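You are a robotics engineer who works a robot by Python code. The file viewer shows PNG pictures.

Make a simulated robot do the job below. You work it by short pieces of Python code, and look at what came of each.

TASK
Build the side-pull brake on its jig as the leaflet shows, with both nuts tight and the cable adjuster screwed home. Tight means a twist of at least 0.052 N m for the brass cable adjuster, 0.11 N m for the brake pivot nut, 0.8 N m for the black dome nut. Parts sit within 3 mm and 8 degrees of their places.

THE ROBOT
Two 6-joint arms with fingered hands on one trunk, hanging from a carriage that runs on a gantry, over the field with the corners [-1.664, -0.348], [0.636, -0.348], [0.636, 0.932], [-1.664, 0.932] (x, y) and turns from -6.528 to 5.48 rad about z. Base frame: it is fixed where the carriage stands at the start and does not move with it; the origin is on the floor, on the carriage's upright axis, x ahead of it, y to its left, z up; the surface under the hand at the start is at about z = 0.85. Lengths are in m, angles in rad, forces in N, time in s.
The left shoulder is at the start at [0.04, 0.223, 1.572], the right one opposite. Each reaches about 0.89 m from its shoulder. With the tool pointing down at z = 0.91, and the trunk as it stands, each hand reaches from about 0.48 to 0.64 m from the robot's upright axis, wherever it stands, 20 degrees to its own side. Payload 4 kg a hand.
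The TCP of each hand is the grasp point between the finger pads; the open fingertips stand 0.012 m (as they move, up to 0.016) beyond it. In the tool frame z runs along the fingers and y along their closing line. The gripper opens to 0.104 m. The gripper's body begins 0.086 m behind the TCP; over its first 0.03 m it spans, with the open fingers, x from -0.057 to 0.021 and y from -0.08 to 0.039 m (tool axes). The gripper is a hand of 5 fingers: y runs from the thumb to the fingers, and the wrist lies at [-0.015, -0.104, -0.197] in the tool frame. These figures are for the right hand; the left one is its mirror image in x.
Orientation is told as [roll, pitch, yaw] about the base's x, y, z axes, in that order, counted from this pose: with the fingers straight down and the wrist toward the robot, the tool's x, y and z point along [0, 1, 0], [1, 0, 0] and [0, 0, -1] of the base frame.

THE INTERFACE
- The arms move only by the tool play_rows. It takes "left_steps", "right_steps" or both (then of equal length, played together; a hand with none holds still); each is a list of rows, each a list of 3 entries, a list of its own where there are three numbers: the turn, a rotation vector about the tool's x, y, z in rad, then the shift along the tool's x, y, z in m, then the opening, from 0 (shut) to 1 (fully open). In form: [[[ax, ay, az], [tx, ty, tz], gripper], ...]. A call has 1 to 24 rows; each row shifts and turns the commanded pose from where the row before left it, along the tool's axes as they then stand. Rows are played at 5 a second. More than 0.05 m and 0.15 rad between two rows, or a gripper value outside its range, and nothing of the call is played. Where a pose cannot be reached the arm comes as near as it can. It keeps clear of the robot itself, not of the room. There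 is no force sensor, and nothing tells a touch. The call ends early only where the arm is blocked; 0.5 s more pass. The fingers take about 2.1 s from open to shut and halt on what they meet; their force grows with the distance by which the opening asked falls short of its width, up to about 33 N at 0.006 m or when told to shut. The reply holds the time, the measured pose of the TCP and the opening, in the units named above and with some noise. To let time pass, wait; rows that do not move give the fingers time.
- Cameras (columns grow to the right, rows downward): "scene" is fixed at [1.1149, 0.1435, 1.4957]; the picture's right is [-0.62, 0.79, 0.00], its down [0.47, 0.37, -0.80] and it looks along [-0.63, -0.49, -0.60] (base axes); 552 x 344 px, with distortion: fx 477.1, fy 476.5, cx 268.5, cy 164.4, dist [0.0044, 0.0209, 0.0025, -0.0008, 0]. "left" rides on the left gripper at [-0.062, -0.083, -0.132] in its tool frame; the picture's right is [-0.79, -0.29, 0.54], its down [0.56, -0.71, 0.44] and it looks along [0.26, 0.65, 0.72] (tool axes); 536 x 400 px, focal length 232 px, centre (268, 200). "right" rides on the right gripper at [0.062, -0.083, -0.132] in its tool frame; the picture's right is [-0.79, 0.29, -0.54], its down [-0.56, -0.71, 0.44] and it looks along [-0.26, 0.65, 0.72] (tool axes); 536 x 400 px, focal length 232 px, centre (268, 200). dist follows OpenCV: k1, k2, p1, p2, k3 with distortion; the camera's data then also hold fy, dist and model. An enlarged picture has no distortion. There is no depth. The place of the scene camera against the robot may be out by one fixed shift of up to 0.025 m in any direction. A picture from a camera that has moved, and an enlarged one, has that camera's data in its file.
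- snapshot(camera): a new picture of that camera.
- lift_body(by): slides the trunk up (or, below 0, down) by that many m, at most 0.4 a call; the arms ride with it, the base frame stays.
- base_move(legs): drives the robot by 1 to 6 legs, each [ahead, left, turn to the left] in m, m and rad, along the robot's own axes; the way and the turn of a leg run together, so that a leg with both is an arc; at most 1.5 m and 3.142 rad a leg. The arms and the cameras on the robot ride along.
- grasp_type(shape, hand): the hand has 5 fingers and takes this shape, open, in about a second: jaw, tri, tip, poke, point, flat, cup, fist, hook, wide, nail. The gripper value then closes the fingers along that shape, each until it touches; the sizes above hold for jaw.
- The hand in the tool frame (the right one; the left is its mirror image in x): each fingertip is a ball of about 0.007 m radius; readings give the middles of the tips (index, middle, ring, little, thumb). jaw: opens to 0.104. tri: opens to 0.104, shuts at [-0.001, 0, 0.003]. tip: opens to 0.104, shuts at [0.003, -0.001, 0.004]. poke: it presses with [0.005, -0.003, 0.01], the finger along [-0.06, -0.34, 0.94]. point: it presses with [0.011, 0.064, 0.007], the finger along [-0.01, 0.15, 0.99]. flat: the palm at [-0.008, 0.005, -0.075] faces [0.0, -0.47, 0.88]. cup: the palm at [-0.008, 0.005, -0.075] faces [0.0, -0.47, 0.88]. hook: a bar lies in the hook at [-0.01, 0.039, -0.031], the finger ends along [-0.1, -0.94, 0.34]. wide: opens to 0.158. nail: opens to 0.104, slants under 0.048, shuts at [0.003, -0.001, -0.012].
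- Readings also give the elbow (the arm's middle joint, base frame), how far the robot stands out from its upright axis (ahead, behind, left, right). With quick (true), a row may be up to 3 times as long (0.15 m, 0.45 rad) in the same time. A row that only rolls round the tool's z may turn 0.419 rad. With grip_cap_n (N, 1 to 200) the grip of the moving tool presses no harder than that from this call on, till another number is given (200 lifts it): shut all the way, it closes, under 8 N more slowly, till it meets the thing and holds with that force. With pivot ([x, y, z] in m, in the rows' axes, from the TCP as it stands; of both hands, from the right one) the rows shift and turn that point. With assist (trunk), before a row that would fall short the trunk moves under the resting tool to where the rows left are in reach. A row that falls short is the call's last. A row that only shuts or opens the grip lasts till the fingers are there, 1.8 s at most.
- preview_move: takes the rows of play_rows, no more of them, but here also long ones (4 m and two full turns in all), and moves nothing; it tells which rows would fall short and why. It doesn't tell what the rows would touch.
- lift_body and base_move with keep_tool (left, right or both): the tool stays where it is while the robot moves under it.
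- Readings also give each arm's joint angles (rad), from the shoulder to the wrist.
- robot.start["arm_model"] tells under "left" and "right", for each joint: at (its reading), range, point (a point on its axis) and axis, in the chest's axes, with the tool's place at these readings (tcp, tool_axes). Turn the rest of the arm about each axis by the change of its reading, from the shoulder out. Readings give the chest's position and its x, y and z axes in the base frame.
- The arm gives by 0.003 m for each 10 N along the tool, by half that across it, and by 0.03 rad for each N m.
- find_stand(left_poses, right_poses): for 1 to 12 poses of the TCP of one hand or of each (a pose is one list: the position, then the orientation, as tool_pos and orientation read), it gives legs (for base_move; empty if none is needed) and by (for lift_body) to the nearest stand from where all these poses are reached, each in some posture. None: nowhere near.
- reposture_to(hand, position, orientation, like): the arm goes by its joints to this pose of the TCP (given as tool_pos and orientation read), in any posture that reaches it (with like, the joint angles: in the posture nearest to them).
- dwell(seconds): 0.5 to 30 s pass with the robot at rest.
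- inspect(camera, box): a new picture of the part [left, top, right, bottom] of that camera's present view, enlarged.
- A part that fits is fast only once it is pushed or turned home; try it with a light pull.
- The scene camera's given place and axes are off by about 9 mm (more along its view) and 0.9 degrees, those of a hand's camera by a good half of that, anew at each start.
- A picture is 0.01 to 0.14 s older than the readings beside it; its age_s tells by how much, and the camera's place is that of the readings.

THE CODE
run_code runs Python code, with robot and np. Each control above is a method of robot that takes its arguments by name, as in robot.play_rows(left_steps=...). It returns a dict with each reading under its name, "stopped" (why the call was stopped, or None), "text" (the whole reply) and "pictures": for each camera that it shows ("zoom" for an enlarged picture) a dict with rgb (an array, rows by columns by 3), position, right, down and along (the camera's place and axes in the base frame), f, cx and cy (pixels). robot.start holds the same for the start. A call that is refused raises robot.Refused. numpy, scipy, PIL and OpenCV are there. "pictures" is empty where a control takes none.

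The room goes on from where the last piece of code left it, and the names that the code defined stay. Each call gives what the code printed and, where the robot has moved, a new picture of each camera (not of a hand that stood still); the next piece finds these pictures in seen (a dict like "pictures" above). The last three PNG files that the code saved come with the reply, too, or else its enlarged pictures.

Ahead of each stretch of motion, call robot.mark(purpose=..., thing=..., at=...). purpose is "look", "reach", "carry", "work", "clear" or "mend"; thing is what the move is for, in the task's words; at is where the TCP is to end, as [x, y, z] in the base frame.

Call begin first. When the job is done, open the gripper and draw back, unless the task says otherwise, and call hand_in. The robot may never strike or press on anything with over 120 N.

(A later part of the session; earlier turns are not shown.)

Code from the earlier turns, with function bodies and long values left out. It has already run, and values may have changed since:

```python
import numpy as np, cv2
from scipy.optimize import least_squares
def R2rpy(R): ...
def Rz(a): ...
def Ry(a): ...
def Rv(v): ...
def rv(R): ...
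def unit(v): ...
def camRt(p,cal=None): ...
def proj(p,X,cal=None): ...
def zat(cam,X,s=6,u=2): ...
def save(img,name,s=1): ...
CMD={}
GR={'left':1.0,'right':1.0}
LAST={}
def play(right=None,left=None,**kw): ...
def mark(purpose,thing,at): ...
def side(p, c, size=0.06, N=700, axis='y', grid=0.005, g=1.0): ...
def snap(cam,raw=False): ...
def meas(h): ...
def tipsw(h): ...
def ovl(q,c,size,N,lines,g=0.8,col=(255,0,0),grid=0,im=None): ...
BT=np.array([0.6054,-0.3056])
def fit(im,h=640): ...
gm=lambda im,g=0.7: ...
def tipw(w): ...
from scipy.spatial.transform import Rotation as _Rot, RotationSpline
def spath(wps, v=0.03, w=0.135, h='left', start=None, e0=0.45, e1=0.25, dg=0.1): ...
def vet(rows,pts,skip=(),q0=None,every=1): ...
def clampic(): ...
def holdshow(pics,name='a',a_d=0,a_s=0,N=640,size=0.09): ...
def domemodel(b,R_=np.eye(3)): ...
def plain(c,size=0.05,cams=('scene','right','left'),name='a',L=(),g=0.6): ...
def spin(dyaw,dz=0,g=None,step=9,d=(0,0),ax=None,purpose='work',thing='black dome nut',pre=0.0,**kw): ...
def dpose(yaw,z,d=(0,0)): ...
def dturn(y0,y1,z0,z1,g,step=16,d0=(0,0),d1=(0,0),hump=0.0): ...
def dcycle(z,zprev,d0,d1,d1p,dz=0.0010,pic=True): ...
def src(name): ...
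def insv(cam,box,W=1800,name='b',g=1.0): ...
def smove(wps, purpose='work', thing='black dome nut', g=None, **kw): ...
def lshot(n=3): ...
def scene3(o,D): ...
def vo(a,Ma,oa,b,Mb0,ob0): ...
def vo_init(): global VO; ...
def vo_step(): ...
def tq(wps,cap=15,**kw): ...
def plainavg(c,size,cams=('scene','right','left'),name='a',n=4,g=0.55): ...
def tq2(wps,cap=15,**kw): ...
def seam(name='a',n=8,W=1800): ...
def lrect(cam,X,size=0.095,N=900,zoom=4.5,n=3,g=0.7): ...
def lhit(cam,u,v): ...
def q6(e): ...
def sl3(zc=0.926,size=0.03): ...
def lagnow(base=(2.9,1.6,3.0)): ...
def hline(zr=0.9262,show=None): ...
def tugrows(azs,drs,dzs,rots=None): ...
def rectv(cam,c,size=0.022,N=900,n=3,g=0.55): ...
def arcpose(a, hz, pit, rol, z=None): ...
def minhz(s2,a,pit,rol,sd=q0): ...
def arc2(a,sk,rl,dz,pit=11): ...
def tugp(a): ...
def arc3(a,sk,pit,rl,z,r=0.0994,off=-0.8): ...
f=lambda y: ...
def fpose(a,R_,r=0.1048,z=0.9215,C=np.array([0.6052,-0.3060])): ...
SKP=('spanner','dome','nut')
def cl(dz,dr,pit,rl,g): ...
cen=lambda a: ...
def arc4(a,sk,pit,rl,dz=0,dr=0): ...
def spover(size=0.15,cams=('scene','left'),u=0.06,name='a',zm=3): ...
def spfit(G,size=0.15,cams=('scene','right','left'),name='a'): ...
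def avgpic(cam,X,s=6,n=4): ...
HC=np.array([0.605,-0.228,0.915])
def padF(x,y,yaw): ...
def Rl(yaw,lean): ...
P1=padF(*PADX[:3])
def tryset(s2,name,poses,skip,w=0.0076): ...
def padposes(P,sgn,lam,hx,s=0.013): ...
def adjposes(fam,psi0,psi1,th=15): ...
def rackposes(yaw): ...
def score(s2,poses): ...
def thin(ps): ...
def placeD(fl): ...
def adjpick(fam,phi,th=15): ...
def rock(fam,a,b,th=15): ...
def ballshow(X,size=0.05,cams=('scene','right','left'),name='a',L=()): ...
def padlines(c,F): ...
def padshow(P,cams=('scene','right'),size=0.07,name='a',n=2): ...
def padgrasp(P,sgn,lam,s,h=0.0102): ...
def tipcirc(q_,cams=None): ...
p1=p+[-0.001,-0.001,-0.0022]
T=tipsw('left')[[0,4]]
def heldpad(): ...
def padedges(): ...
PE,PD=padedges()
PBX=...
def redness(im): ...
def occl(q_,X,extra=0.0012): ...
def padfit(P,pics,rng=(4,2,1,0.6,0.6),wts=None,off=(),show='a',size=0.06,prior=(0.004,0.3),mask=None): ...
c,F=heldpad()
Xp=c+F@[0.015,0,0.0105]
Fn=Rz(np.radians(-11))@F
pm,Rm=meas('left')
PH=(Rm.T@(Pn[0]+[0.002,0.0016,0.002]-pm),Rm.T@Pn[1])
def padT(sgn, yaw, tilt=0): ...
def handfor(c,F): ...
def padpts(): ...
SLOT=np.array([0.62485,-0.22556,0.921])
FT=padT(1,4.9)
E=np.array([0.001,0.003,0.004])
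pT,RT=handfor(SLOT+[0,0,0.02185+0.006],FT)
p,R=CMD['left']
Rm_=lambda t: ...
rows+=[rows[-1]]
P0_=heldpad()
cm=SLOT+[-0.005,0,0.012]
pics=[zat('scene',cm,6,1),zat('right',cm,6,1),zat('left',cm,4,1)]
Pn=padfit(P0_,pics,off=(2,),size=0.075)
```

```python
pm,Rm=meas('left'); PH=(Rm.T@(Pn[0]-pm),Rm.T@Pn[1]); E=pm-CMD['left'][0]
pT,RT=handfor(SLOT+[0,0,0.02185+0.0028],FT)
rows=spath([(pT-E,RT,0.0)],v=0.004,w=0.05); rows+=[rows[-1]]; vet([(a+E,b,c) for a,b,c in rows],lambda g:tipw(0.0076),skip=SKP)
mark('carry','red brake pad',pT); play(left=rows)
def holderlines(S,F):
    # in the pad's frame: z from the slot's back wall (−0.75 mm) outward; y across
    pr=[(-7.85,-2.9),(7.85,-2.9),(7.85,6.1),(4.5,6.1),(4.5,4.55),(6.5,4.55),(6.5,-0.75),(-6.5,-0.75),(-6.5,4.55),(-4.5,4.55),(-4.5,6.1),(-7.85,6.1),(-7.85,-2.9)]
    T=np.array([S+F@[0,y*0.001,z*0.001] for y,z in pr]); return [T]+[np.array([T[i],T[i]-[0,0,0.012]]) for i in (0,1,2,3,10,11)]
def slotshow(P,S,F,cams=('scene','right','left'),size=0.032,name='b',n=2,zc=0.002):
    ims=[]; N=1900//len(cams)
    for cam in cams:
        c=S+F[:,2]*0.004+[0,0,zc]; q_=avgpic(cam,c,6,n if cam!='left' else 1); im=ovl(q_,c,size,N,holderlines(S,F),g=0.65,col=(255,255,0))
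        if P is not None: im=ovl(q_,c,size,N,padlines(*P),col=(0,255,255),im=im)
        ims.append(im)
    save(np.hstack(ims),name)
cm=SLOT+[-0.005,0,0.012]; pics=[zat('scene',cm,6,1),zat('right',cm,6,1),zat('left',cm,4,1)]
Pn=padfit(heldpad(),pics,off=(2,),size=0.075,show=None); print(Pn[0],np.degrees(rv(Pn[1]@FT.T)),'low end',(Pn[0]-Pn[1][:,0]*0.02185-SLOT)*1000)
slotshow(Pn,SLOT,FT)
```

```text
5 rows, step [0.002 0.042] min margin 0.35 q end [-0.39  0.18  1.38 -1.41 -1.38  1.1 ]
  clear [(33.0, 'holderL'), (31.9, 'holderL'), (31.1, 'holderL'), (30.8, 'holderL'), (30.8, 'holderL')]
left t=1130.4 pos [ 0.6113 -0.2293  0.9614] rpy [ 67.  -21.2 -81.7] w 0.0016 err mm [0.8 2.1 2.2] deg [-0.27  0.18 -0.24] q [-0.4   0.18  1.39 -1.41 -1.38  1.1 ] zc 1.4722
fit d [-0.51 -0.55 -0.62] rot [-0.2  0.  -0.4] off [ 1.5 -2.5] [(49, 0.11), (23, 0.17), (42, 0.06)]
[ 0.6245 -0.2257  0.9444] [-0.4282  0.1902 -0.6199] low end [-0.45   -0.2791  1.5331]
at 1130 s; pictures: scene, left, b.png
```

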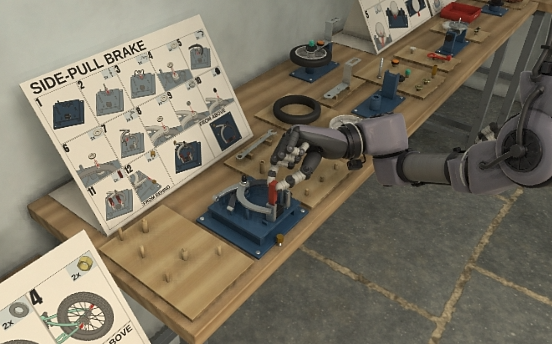

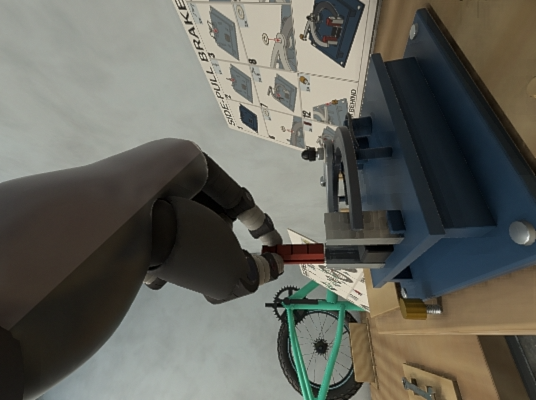

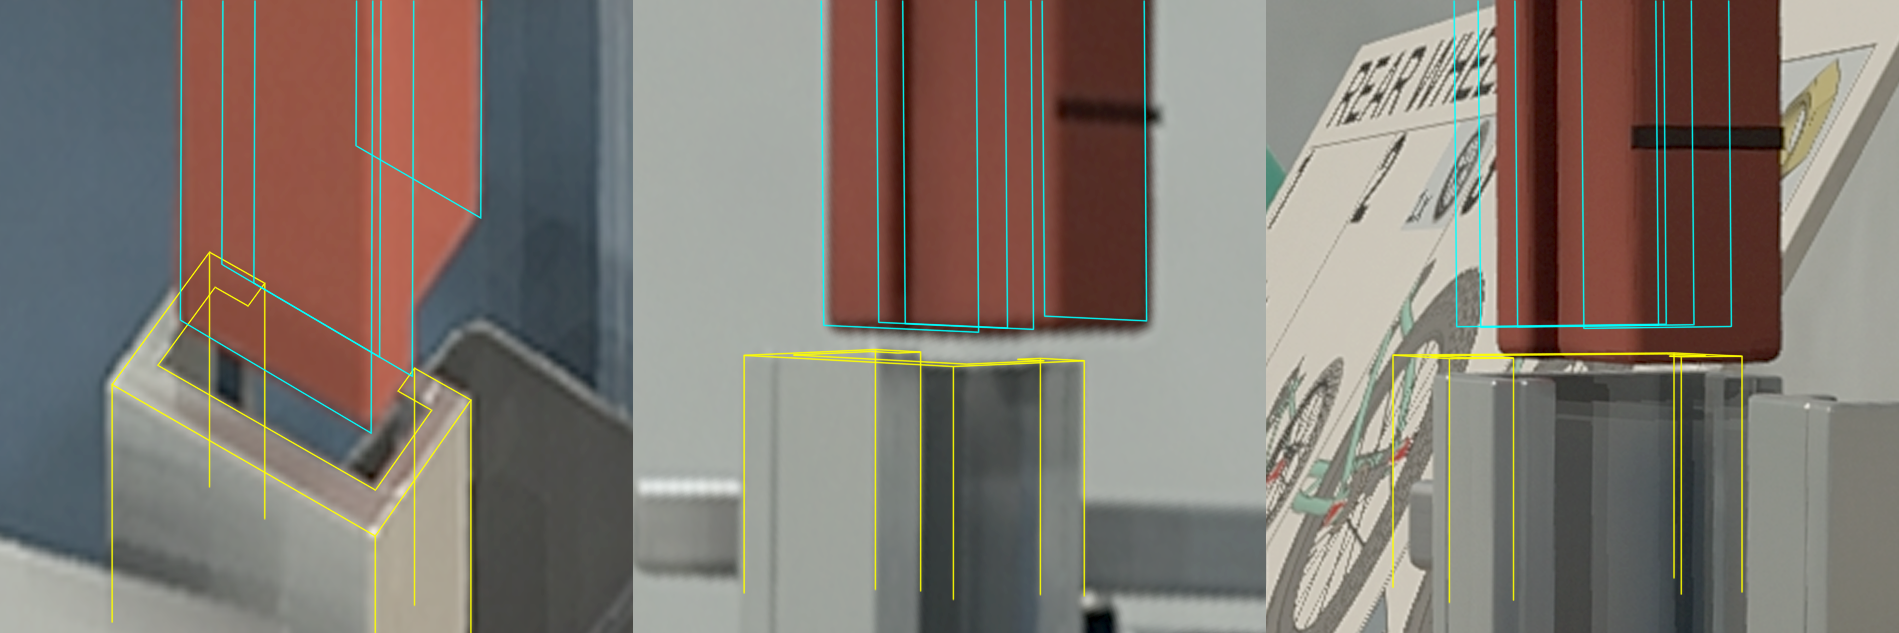

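```python
p,R=CMD['left']; R1=Rv(np.radians([0.3,-0.1,0.5]))@R; d=np.array([0.00055,0.0004,0])
rows=[(p+d+[0,0,-0.0005],R1,0.0),(p+d+[0,0,-0.0025],R1,0.0),(p+d+[0,0,-0.005],R1,0.0),(p+d+[0,0,-0.005],R1,0.0)]
mark('carry','red brake pad',rows[-1][0]); play(left=rows)
slotshow(heldpad(),SLOT,FT,n=1)
```

```text
left t=1131.5 pos [ 0.61   -0.2296  0.9562] rpy [ 67.2 -20.6 -81.2] w 0.0017 err mm [-1.   1.4  2. ] deg [ 0.05  0.2  -0.18] q [-0.38  0.18  1.37 -1.4  -1.38  1.1 ] zc 1.4722
at 1132 s; pictures: scene, left, b.png
```

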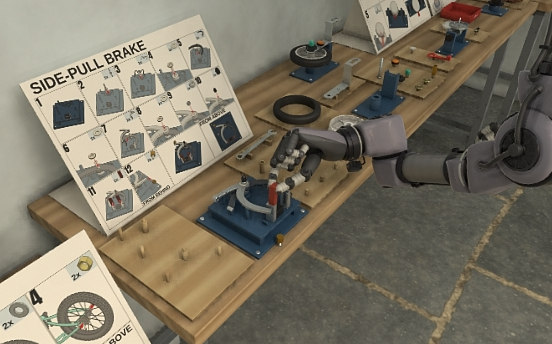

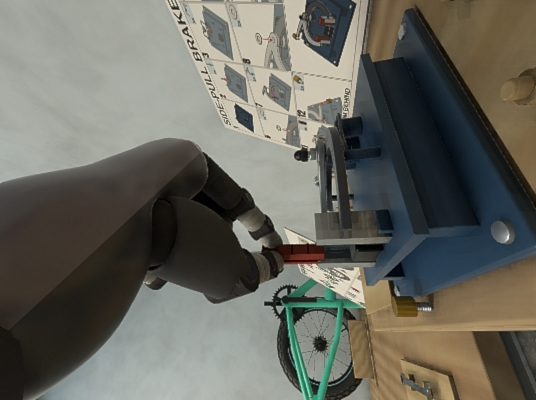

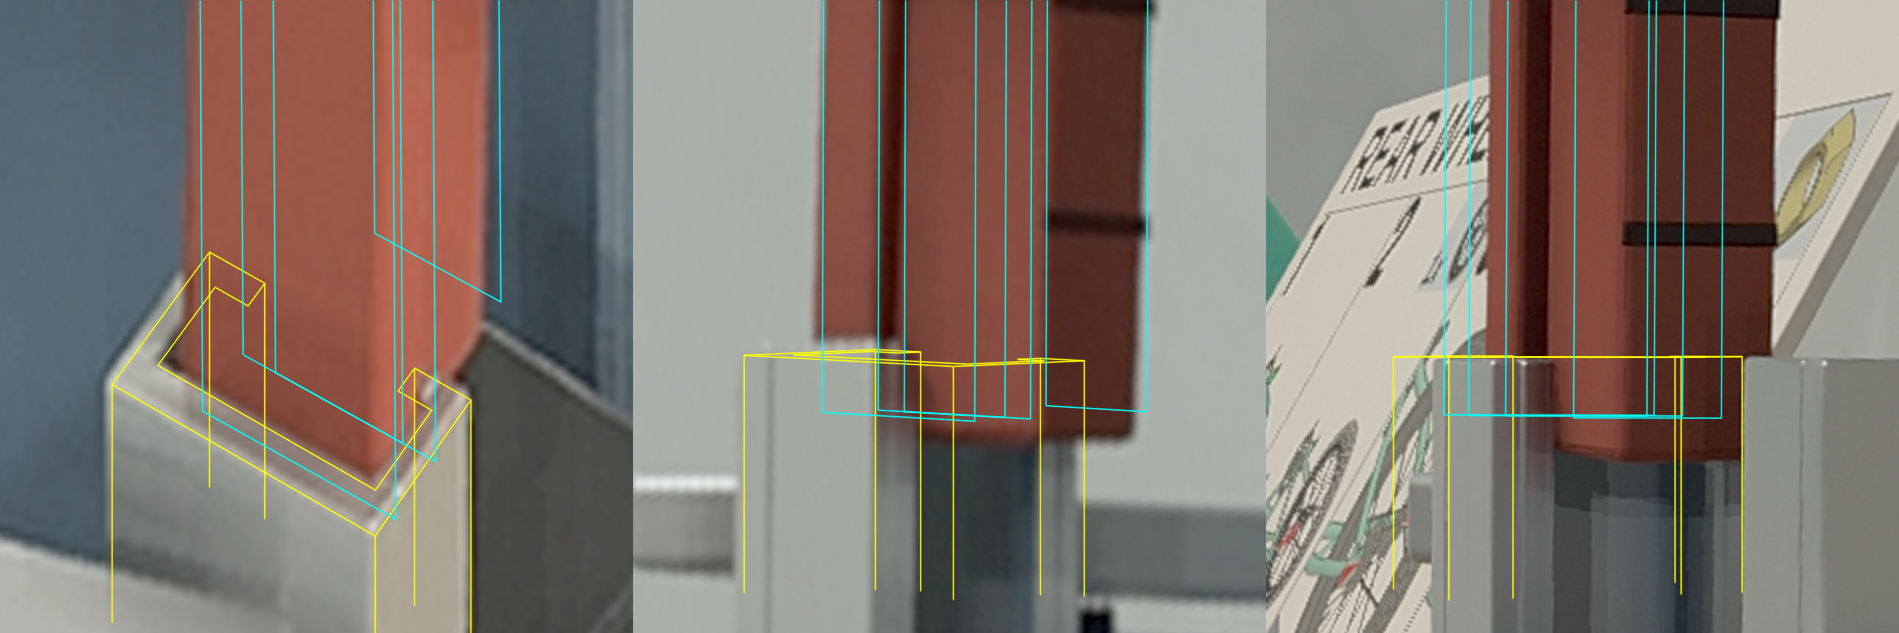

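```python
p,R=CMD['left']; B3=np.r_[BT,0]
def swing(a,dz,p=p,R=R): M=Rz(np.radians(a)); return (B3+M@(p-B3)+[0,0,dz*0.001],M@R,0.0)
rows=[swing(0,-3),swing(-0.4,-6),swing(-1.5,-8.5),swing(-3.0,-10),swing(-4.3,-11),swing(-5.2,-11.5),swing(-5.2,-11.5)]
mark('work','red brake pad',rows[-1][0]); play(left=rows)
SN=np.array([0.6328,-0.2283,0.921]); FN=padT(1,0); slotshow(heldpad(),SN,FN,n=1,size=0.06,zc=0.0)
```

```text
left t=1133.2 pos [ 0.6157 -0.2294  0.9459] rpy [ 67.3 -20.9 -86.2] w 0.0006 err mm [-2.1  2.4  3.3] deg [-0.27  0.1   0.01] q [-0.43  0.2   1.35 -1.45 -1.31  1.18] zc 1.4722
at 1133 s; pictures: scene, left, b.png
```

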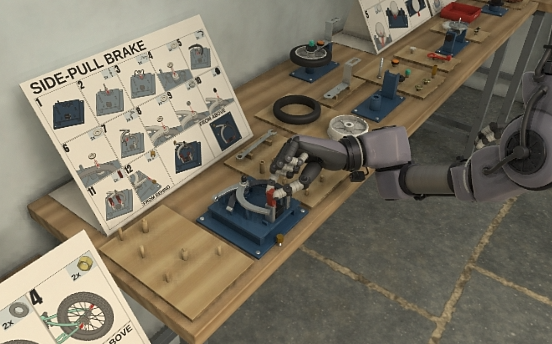

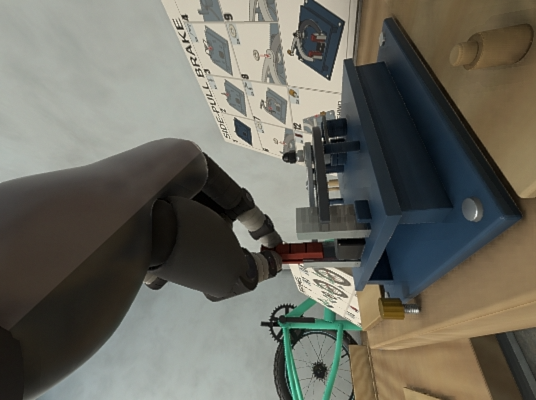

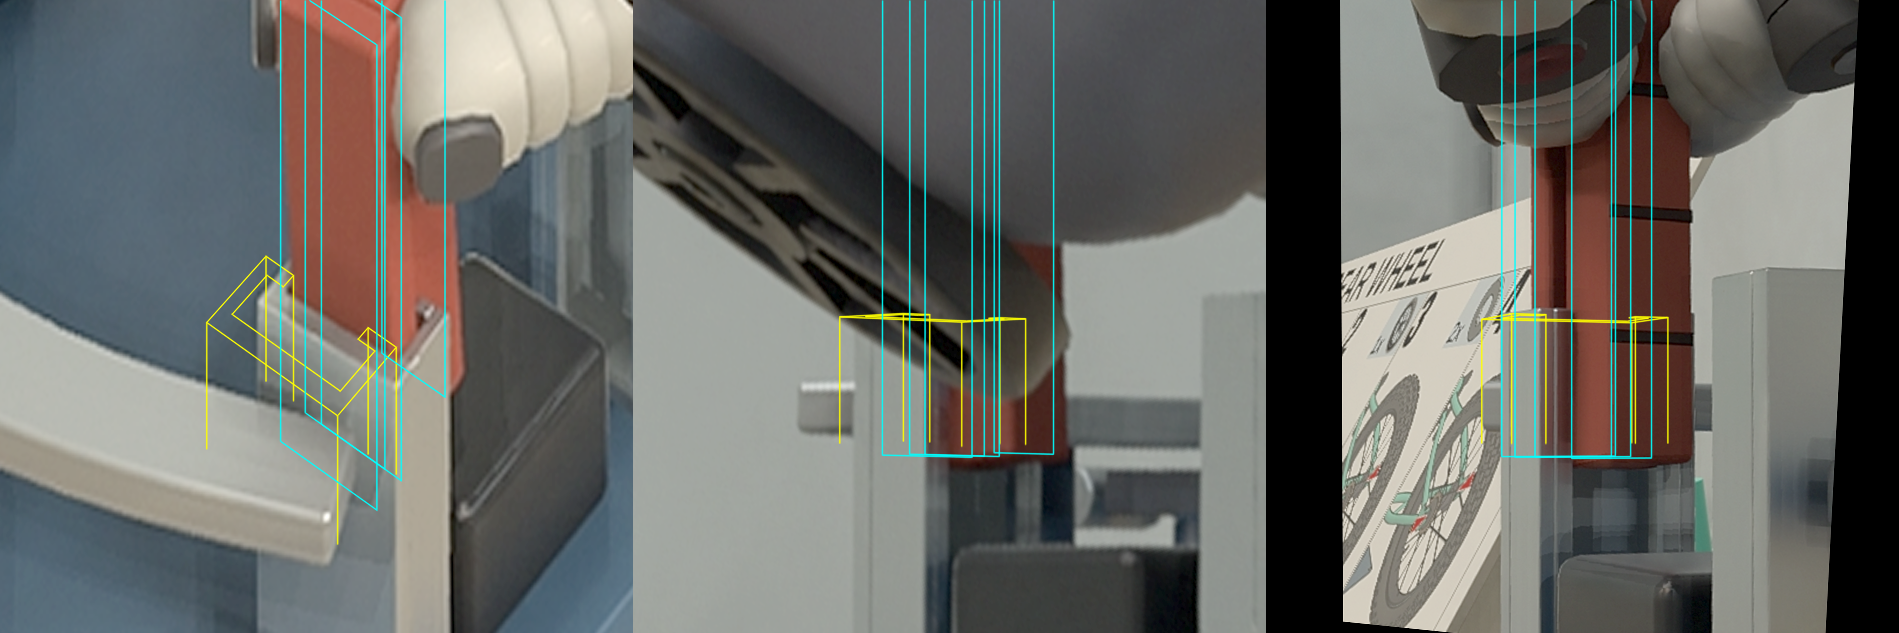

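```python
c=np.array([0.635,-0.275,0.905]); q_=avgpic('scene',c,5,3); save(np.hstack([fit(gm(q_['rgb'],0.7),1000)[:, :1900]]),'a')
holdshow([avgpic('scene',HC,6,2)],'b',N=1000,size=0.08)
save(np.hstack([side(avgpic('right',HC-[0,0,0.012],4,2),HC-[0,0,0.012],0.08,950,'v',grid=0.005,g=0.6),side(zat('left',np.array([0.62,-0.26,0.905]),2.5,2),np.array([0.62,-0.26,0.905]),0.12,950,'v',grid=0,g=0.6)]),'c')
```

```text
at 1133 s; pictures: a.png, b.png, c.png
```

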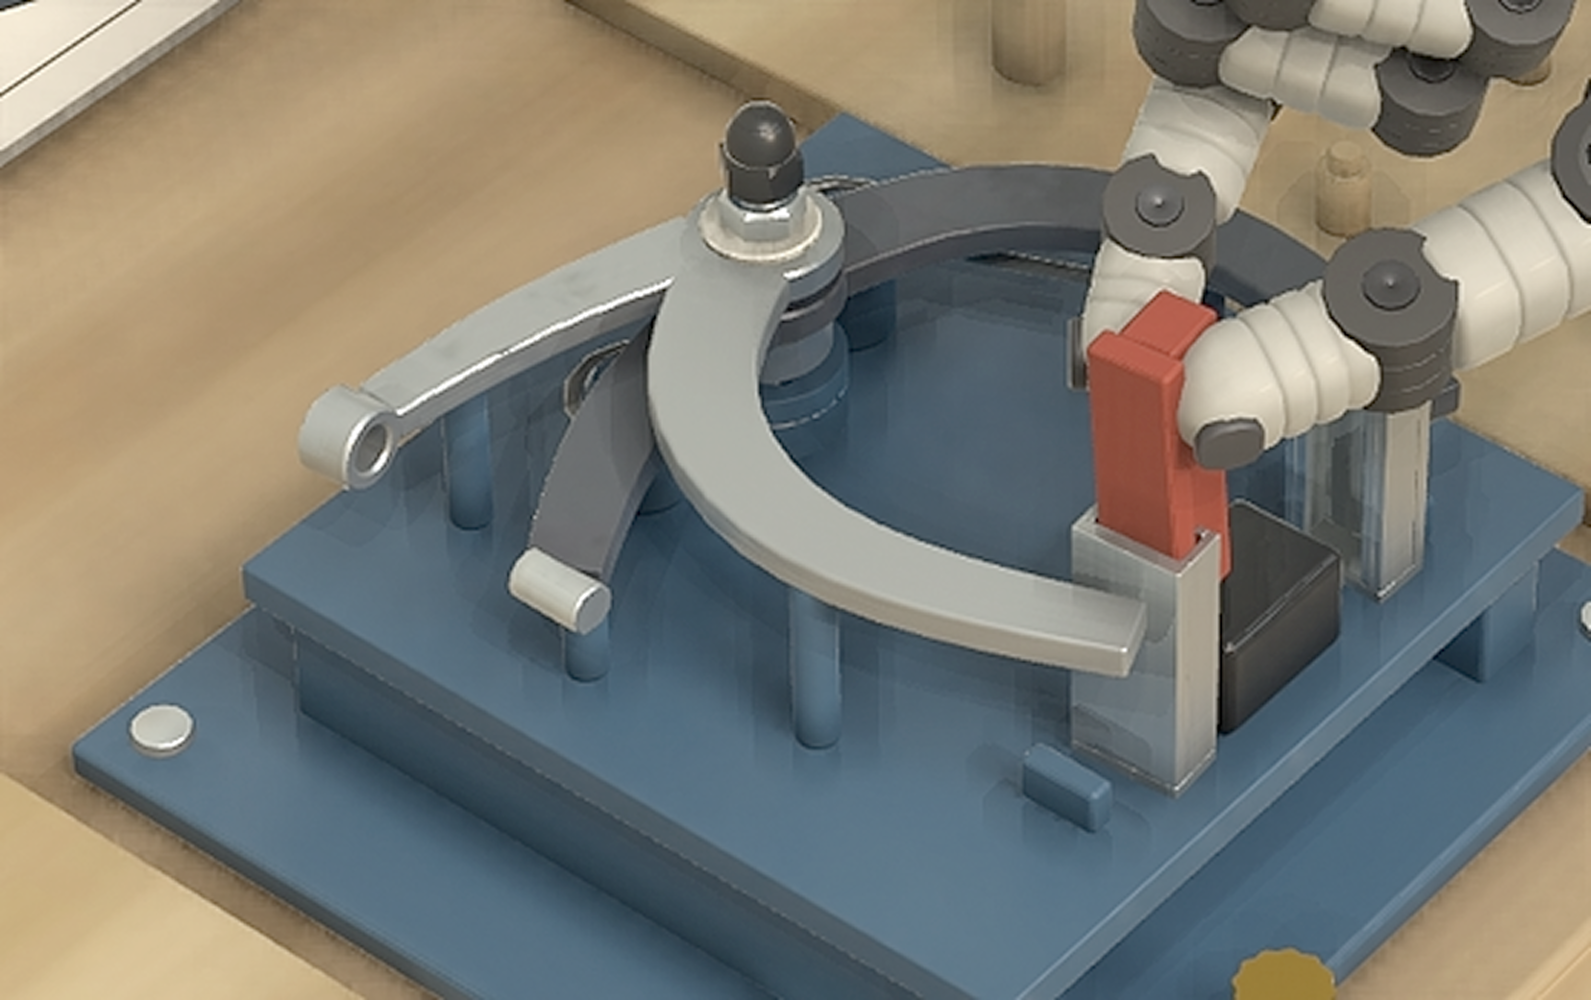

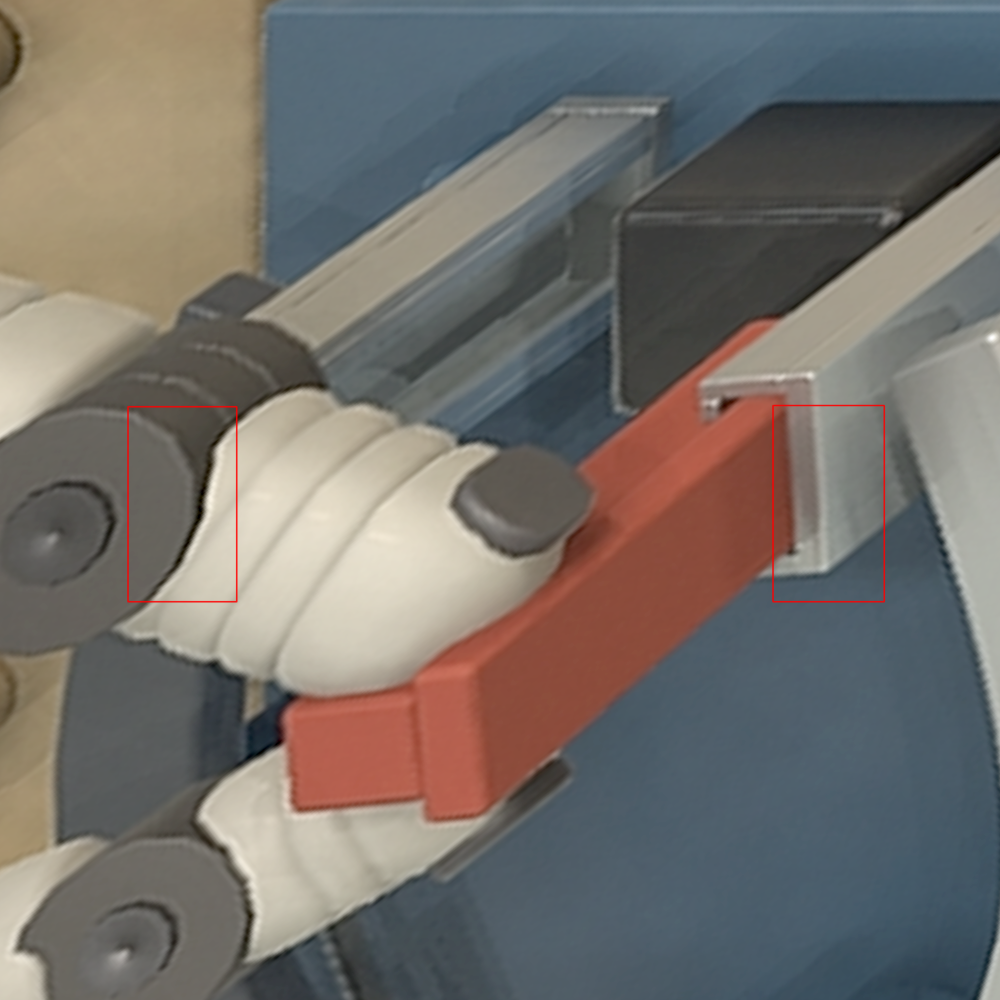

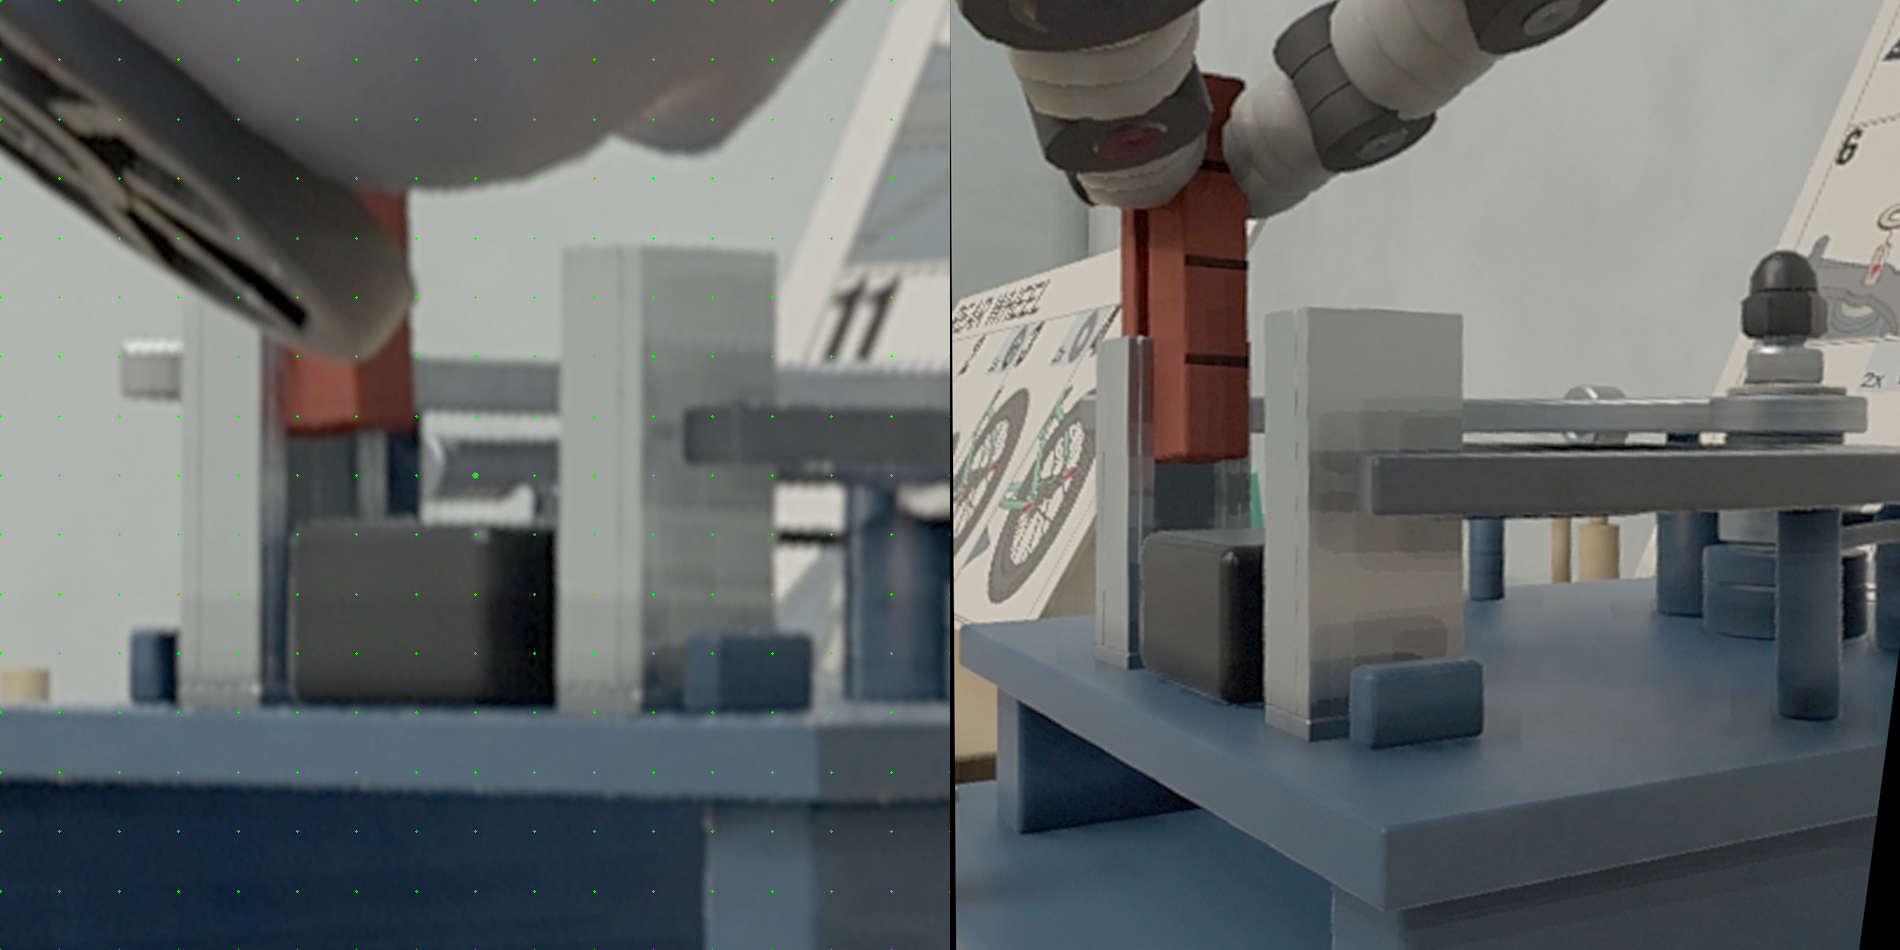

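```python
p,R=CMD['left']
def swing(a,dz,dx=0,p=p,R=R): M=Rz(np.radians(a)); return (B3+M@(p-B3)+[dx*0.001,0,dz*0.001],Rz(np.radians(a*0.2))@R,0.0)
rows=[swing(-1.2,-1.2),swing(-2.6,-2.2),swing(-3.7,-2.8),swing(-4.1,-3),swing(-4.1,-3),swing(-2.8,-3.3),swing(-2.2,-3.5),swing(-2.2,-3.5)]
mark('work','silver brake arm',rows[-1][0]); play(left=rows,grip_cap_n=12)
holdshow([avgpic('scene',HC,6,2)],'b',N=1000,size=0.08)
save(np.hstack([side(avgpic('right',HC-[0,0,0.012],4,1),HC-[0,0,0.012],0.08,950,'v',grid=0.005,g=0.6),side(zat('left',np.array([0.62,-0.23,0.915]),3,2),np.array([0.62,-0.23,0.915]),0.09,950,'v',grid=0,g=0.6)]),'c')
```

```text
left t=1135.0 pos [ 0.6204 -0.23    0.9427] rpy [ 67.4 -20.8 -86.7] w 0.0008 err mm [-0.3  2.4  3.5] deg [-0.07  0.03  0.04] q [-0.43  0.21  1.33 -1.45 -1.3   1.19] zc 1.4722
at 1135 s; pictures: scene, left, b.png, c.png
```

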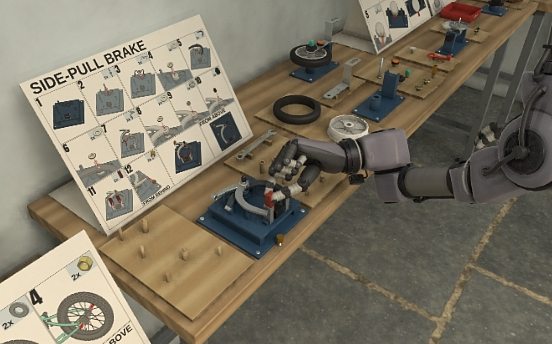

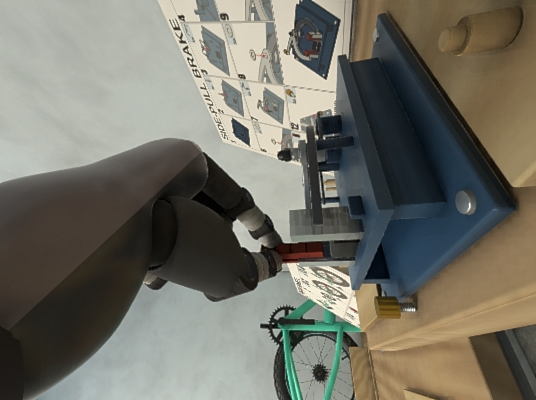

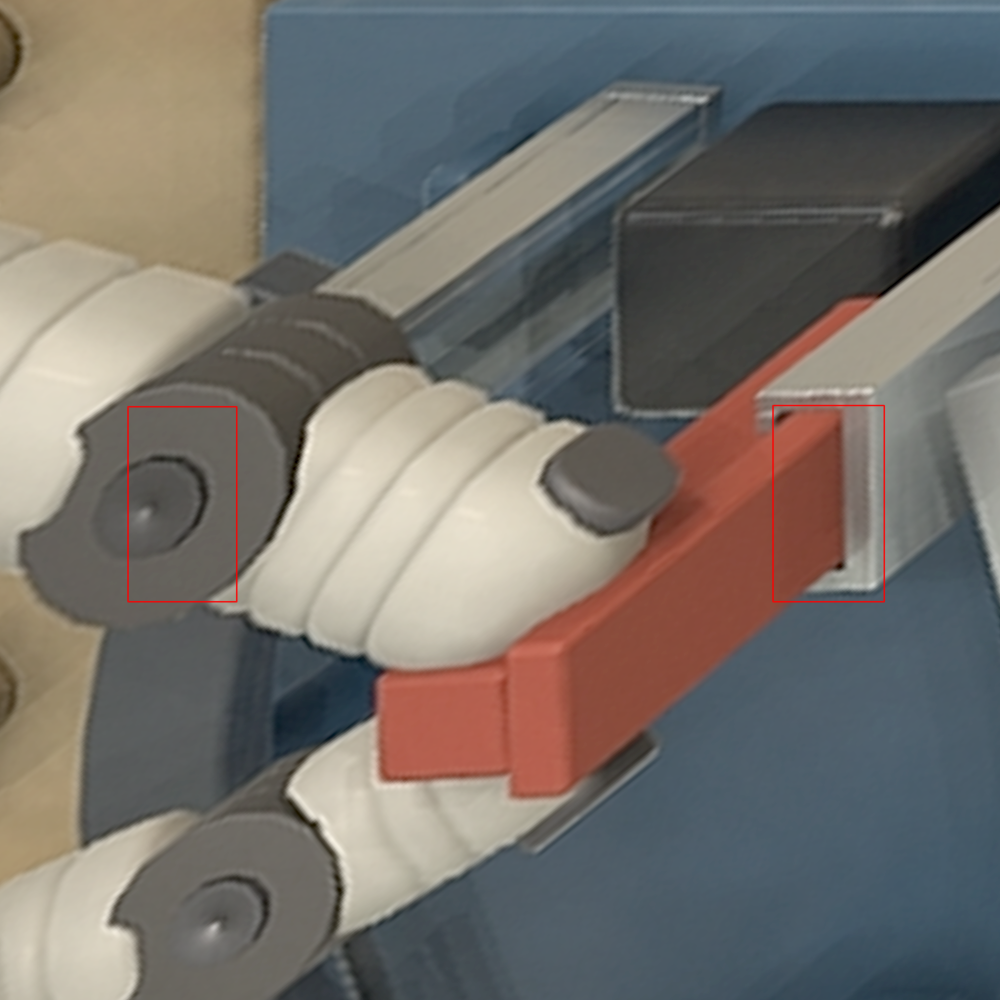

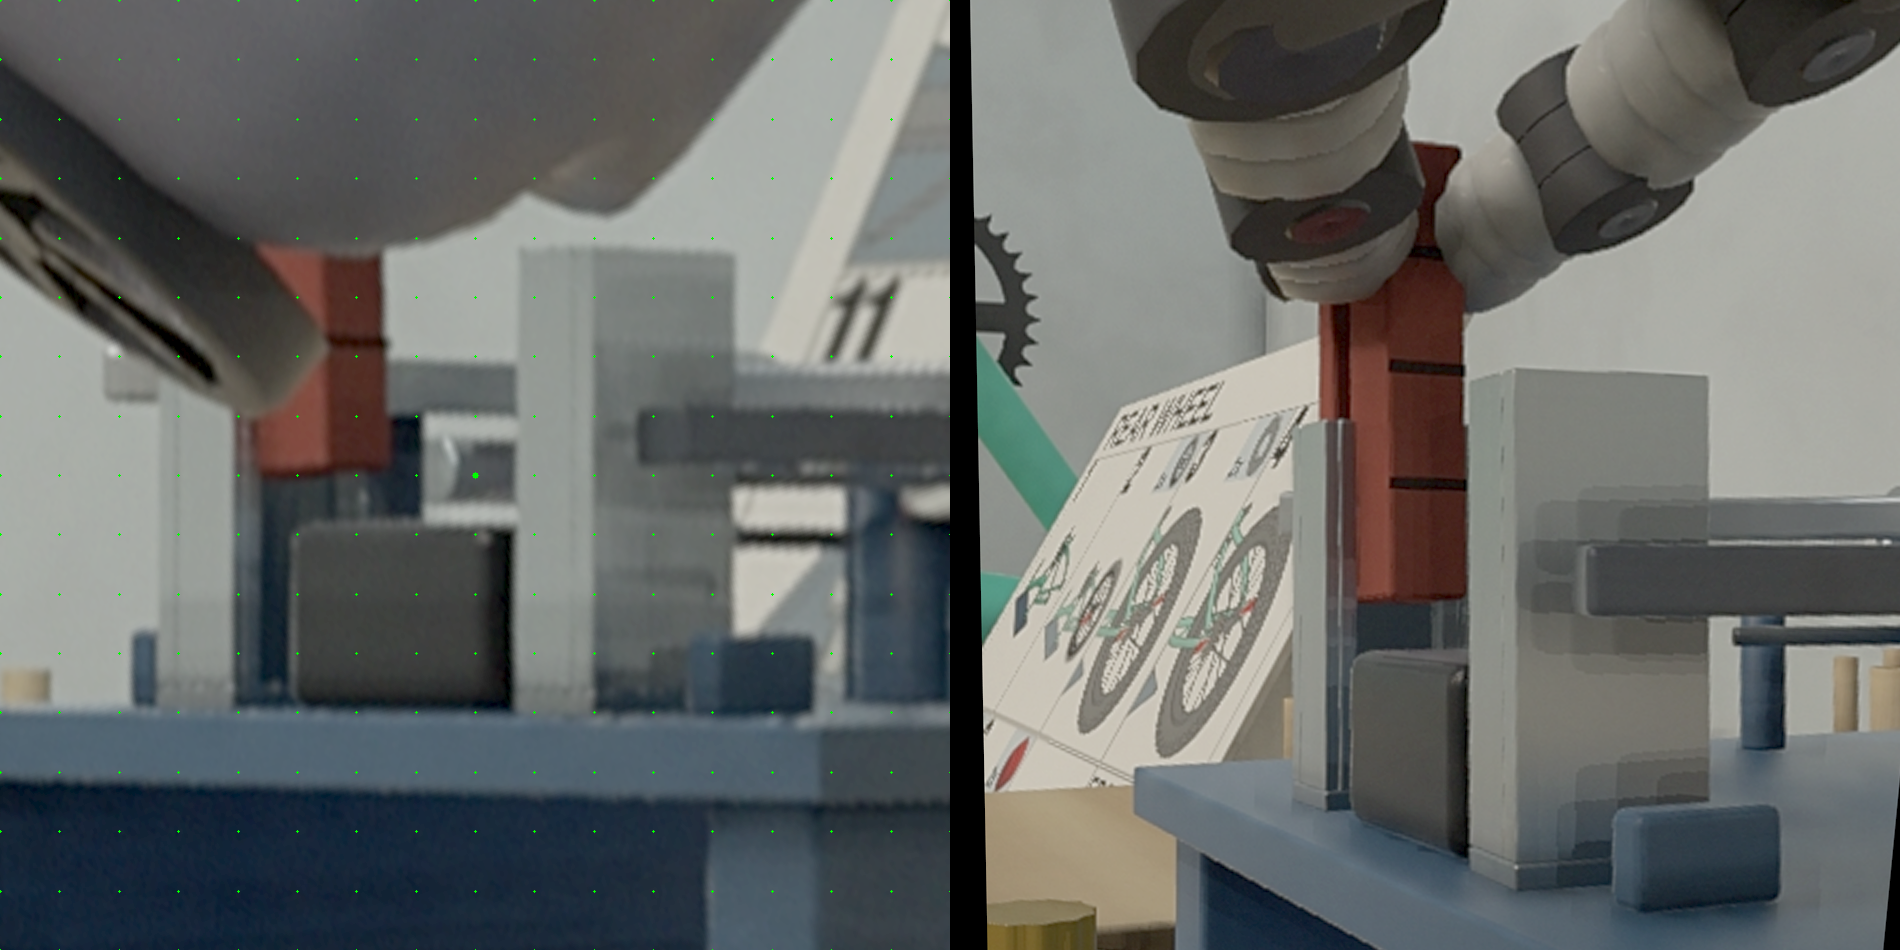

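```python
import time
for n in ['play','spath','vet','mark','upd','meas','holdshow','slotshow','padfit','heldpad','padT','handfor','padgrasp','zat','avgpic','plainavg','side','save']:
    try:
        print('-----',n); print(src(n))
    except Exception as e: print(n,e)
```

```text
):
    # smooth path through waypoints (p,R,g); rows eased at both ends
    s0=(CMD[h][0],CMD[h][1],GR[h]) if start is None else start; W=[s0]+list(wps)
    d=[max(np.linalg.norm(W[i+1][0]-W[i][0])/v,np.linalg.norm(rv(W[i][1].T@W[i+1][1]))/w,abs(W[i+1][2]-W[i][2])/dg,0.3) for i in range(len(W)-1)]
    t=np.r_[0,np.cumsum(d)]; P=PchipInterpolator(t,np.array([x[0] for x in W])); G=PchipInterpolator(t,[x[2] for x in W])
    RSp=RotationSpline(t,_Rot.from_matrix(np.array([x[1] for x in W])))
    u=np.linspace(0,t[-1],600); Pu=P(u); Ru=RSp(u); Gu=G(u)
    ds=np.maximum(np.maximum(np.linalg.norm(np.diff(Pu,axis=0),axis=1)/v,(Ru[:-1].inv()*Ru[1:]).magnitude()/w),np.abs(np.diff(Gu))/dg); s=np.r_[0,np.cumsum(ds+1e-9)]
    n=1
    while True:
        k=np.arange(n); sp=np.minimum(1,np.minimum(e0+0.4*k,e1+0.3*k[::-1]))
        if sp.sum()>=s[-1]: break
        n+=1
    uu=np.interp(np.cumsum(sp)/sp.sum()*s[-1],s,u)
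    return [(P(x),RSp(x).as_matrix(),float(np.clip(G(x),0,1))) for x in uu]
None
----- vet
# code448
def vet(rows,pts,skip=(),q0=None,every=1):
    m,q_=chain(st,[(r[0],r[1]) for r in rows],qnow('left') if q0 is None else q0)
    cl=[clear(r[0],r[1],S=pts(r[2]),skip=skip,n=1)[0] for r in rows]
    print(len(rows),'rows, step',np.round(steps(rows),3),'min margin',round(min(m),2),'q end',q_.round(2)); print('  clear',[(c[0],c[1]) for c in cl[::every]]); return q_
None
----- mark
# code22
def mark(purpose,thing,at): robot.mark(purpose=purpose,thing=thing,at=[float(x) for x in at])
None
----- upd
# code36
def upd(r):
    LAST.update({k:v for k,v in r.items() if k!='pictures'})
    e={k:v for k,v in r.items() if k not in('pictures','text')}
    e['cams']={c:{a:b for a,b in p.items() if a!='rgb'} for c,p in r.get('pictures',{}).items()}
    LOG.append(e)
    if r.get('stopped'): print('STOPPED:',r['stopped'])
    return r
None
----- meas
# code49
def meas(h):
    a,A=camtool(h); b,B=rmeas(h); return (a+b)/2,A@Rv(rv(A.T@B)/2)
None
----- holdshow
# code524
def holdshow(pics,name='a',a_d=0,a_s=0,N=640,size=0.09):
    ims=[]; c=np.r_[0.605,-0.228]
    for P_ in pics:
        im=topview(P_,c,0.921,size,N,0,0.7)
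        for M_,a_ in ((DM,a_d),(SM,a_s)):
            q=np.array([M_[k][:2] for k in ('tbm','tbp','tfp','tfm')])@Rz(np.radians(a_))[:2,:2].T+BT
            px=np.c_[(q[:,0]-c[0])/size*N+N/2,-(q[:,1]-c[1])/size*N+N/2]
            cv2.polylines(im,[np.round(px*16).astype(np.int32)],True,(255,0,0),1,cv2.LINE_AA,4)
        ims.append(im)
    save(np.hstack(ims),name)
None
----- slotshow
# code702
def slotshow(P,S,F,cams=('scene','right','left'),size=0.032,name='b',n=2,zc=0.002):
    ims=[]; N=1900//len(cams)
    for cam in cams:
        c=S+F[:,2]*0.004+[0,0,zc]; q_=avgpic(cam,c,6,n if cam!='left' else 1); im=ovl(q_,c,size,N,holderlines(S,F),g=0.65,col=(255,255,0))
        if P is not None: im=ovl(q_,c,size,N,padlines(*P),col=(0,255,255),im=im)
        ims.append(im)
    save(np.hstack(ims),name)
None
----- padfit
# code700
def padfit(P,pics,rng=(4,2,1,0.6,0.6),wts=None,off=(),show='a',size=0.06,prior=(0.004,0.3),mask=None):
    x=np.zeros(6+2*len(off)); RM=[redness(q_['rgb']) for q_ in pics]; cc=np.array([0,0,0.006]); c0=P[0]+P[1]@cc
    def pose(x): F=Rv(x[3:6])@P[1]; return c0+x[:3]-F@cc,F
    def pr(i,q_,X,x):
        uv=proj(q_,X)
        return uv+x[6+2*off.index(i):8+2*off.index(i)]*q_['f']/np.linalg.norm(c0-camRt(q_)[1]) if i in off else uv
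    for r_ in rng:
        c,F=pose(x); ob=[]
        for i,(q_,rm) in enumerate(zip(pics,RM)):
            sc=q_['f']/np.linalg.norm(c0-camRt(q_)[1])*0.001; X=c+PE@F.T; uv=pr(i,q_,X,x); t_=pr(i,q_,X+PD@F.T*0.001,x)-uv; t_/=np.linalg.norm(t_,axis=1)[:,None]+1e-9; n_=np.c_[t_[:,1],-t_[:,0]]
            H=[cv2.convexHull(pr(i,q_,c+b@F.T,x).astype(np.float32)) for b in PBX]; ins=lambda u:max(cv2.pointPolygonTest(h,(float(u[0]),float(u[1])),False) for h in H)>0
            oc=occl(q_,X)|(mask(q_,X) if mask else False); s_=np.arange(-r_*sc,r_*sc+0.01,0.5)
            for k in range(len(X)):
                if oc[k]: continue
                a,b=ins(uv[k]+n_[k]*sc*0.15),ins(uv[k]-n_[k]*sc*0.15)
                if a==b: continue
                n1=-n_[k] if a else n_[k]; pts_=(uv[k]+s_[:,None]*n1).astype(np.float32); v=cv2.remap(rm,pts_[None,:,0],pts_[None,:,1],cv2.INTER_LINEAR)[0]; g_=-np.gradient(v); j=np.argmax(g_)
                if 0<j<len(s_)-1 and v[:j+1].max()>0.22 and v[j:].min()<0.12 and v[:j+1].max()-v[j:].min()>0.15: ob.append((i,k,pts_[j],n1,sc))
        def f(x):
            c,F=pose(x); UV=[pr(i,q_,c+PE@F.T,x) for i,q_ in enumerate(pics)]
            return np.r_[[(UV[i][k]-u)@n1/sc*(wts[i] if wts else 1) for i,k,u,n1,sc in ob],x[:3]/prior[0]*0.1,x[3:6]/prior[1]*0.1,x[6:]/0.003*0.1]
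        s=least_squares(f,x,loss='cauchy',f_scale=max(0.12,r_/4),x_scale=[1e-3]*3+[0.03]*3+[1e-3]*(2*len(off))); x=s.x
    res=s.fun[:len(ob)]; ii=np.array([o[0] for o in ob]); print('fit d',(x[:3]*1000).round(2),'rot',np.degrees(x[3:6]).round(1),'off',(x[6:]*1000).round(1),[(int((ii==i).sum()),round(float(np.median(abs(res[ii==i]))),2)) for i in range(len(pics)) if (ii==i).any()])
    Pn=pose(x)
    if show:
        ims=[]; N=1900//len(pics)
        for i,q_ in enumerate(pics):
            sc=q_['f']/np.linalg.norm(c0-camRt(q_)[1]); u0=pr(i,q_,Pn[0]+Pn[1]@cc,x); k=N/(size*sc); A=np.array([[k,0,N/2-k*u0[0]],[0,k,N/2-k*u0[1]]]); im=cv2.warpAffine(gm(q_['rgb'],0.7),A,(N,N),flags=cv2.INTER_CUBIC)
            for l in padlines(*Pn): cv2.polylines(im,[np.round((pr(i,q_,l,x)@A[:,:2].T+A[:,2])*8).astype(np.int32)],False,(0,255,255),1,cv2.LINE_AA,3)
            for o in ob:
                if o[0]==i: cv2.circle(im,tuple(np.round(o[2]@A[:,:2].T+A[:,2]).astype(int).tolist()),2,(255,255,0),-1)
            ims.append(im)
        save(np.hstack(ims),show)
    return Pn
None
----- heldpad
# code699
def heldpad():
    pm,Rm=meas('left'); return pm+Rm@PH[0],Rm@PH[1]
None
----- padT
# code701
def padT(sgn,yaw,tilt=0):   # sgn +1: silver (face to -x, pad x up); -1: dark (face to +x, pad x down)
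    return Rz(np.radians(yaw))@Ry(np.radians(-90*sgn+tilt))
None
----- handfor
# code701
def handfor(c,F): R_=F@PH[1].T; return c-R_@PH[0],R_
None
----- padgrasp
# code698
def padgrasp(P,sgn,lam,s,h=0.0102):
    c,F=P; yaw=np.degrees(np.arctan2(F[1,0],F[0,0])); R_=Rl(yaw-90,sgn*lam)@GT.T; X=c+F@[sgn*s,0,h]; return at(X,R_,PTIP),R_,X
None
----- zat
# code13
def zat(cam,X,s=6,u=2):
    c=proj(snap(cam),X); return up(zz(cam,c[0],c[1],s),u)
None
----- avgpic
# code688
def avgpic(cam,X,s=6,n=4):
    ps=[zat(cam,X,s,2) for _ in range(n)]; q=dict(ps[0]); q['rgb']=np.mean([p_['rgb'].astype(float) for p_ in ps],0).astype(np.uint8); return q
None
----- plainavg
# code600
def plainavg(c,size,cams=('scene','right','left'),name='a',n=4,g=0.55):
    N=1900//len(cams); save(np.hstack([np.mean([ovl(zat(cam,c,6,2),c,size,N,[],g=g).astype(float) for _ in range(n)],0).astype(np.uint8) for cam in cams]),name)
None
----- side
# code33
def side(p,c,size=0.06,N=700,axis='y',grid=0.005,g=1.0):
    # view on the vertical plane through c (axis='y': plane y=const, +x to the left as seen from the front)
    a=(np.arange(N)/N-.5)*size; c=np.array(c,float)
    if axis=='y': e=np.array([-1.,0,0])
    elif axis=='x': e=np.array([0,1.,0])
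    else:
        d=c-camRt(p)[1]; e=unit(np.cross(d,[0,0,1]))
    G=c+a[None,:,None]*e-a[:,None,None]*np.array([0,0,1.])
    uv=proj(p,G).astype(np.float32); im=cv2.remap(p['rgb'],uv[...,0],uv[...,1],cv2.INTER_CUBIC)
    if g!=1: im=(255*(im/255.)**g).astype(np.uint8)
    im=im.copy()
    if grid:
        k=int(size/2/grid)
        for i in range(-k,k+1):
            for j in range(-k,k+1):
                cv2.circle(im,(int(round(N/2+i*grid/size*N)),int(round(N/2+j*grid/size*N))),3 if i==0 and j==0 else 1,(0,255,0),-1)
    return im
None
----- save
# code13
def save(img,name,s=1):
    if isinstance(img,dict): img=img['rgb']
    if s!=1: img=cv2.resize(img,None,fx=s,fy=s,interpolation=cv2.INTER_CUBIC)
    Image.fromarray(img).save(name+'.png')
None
at 1135 s; pictures: none, as the robot has not moved
```

```python
print(src('play'))
print(meas('left'), CMD['left'], GR)
plainavg(np.array([0.612,-0.228,0.915]),0.09,name='a',n=2)
holdshow([avgpic('scene',HC,6,2)],'b',N=1000,size=0.08)
save(snap('scene'),'c',2)
```

```text
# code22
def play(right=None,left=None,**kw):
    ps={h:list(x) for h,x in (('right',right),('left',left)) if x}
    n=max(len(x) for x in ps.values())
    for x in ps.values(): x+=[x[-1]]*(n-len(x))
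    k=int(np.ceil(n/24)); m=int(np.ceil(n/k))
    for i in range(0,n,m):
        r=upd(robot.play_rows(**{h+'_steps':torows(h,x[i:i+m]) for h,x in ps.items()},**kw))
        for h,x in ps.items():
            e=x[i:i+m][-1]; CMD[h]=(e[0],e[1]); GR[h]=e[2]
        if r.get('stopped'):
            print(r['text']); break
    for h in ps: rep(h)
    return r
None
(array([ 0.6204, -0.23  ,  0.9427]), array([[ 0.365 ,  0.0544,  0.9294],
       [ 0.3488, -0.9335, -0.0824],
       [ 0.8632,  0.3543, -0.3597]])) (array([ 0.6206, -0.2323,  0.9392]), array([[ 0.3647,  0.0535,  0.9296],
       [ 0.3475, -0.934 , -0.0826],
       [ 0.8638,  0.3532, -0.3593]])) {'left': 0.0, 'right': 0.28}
at 1135 s; pictures: a.png, b.png, c.png
```

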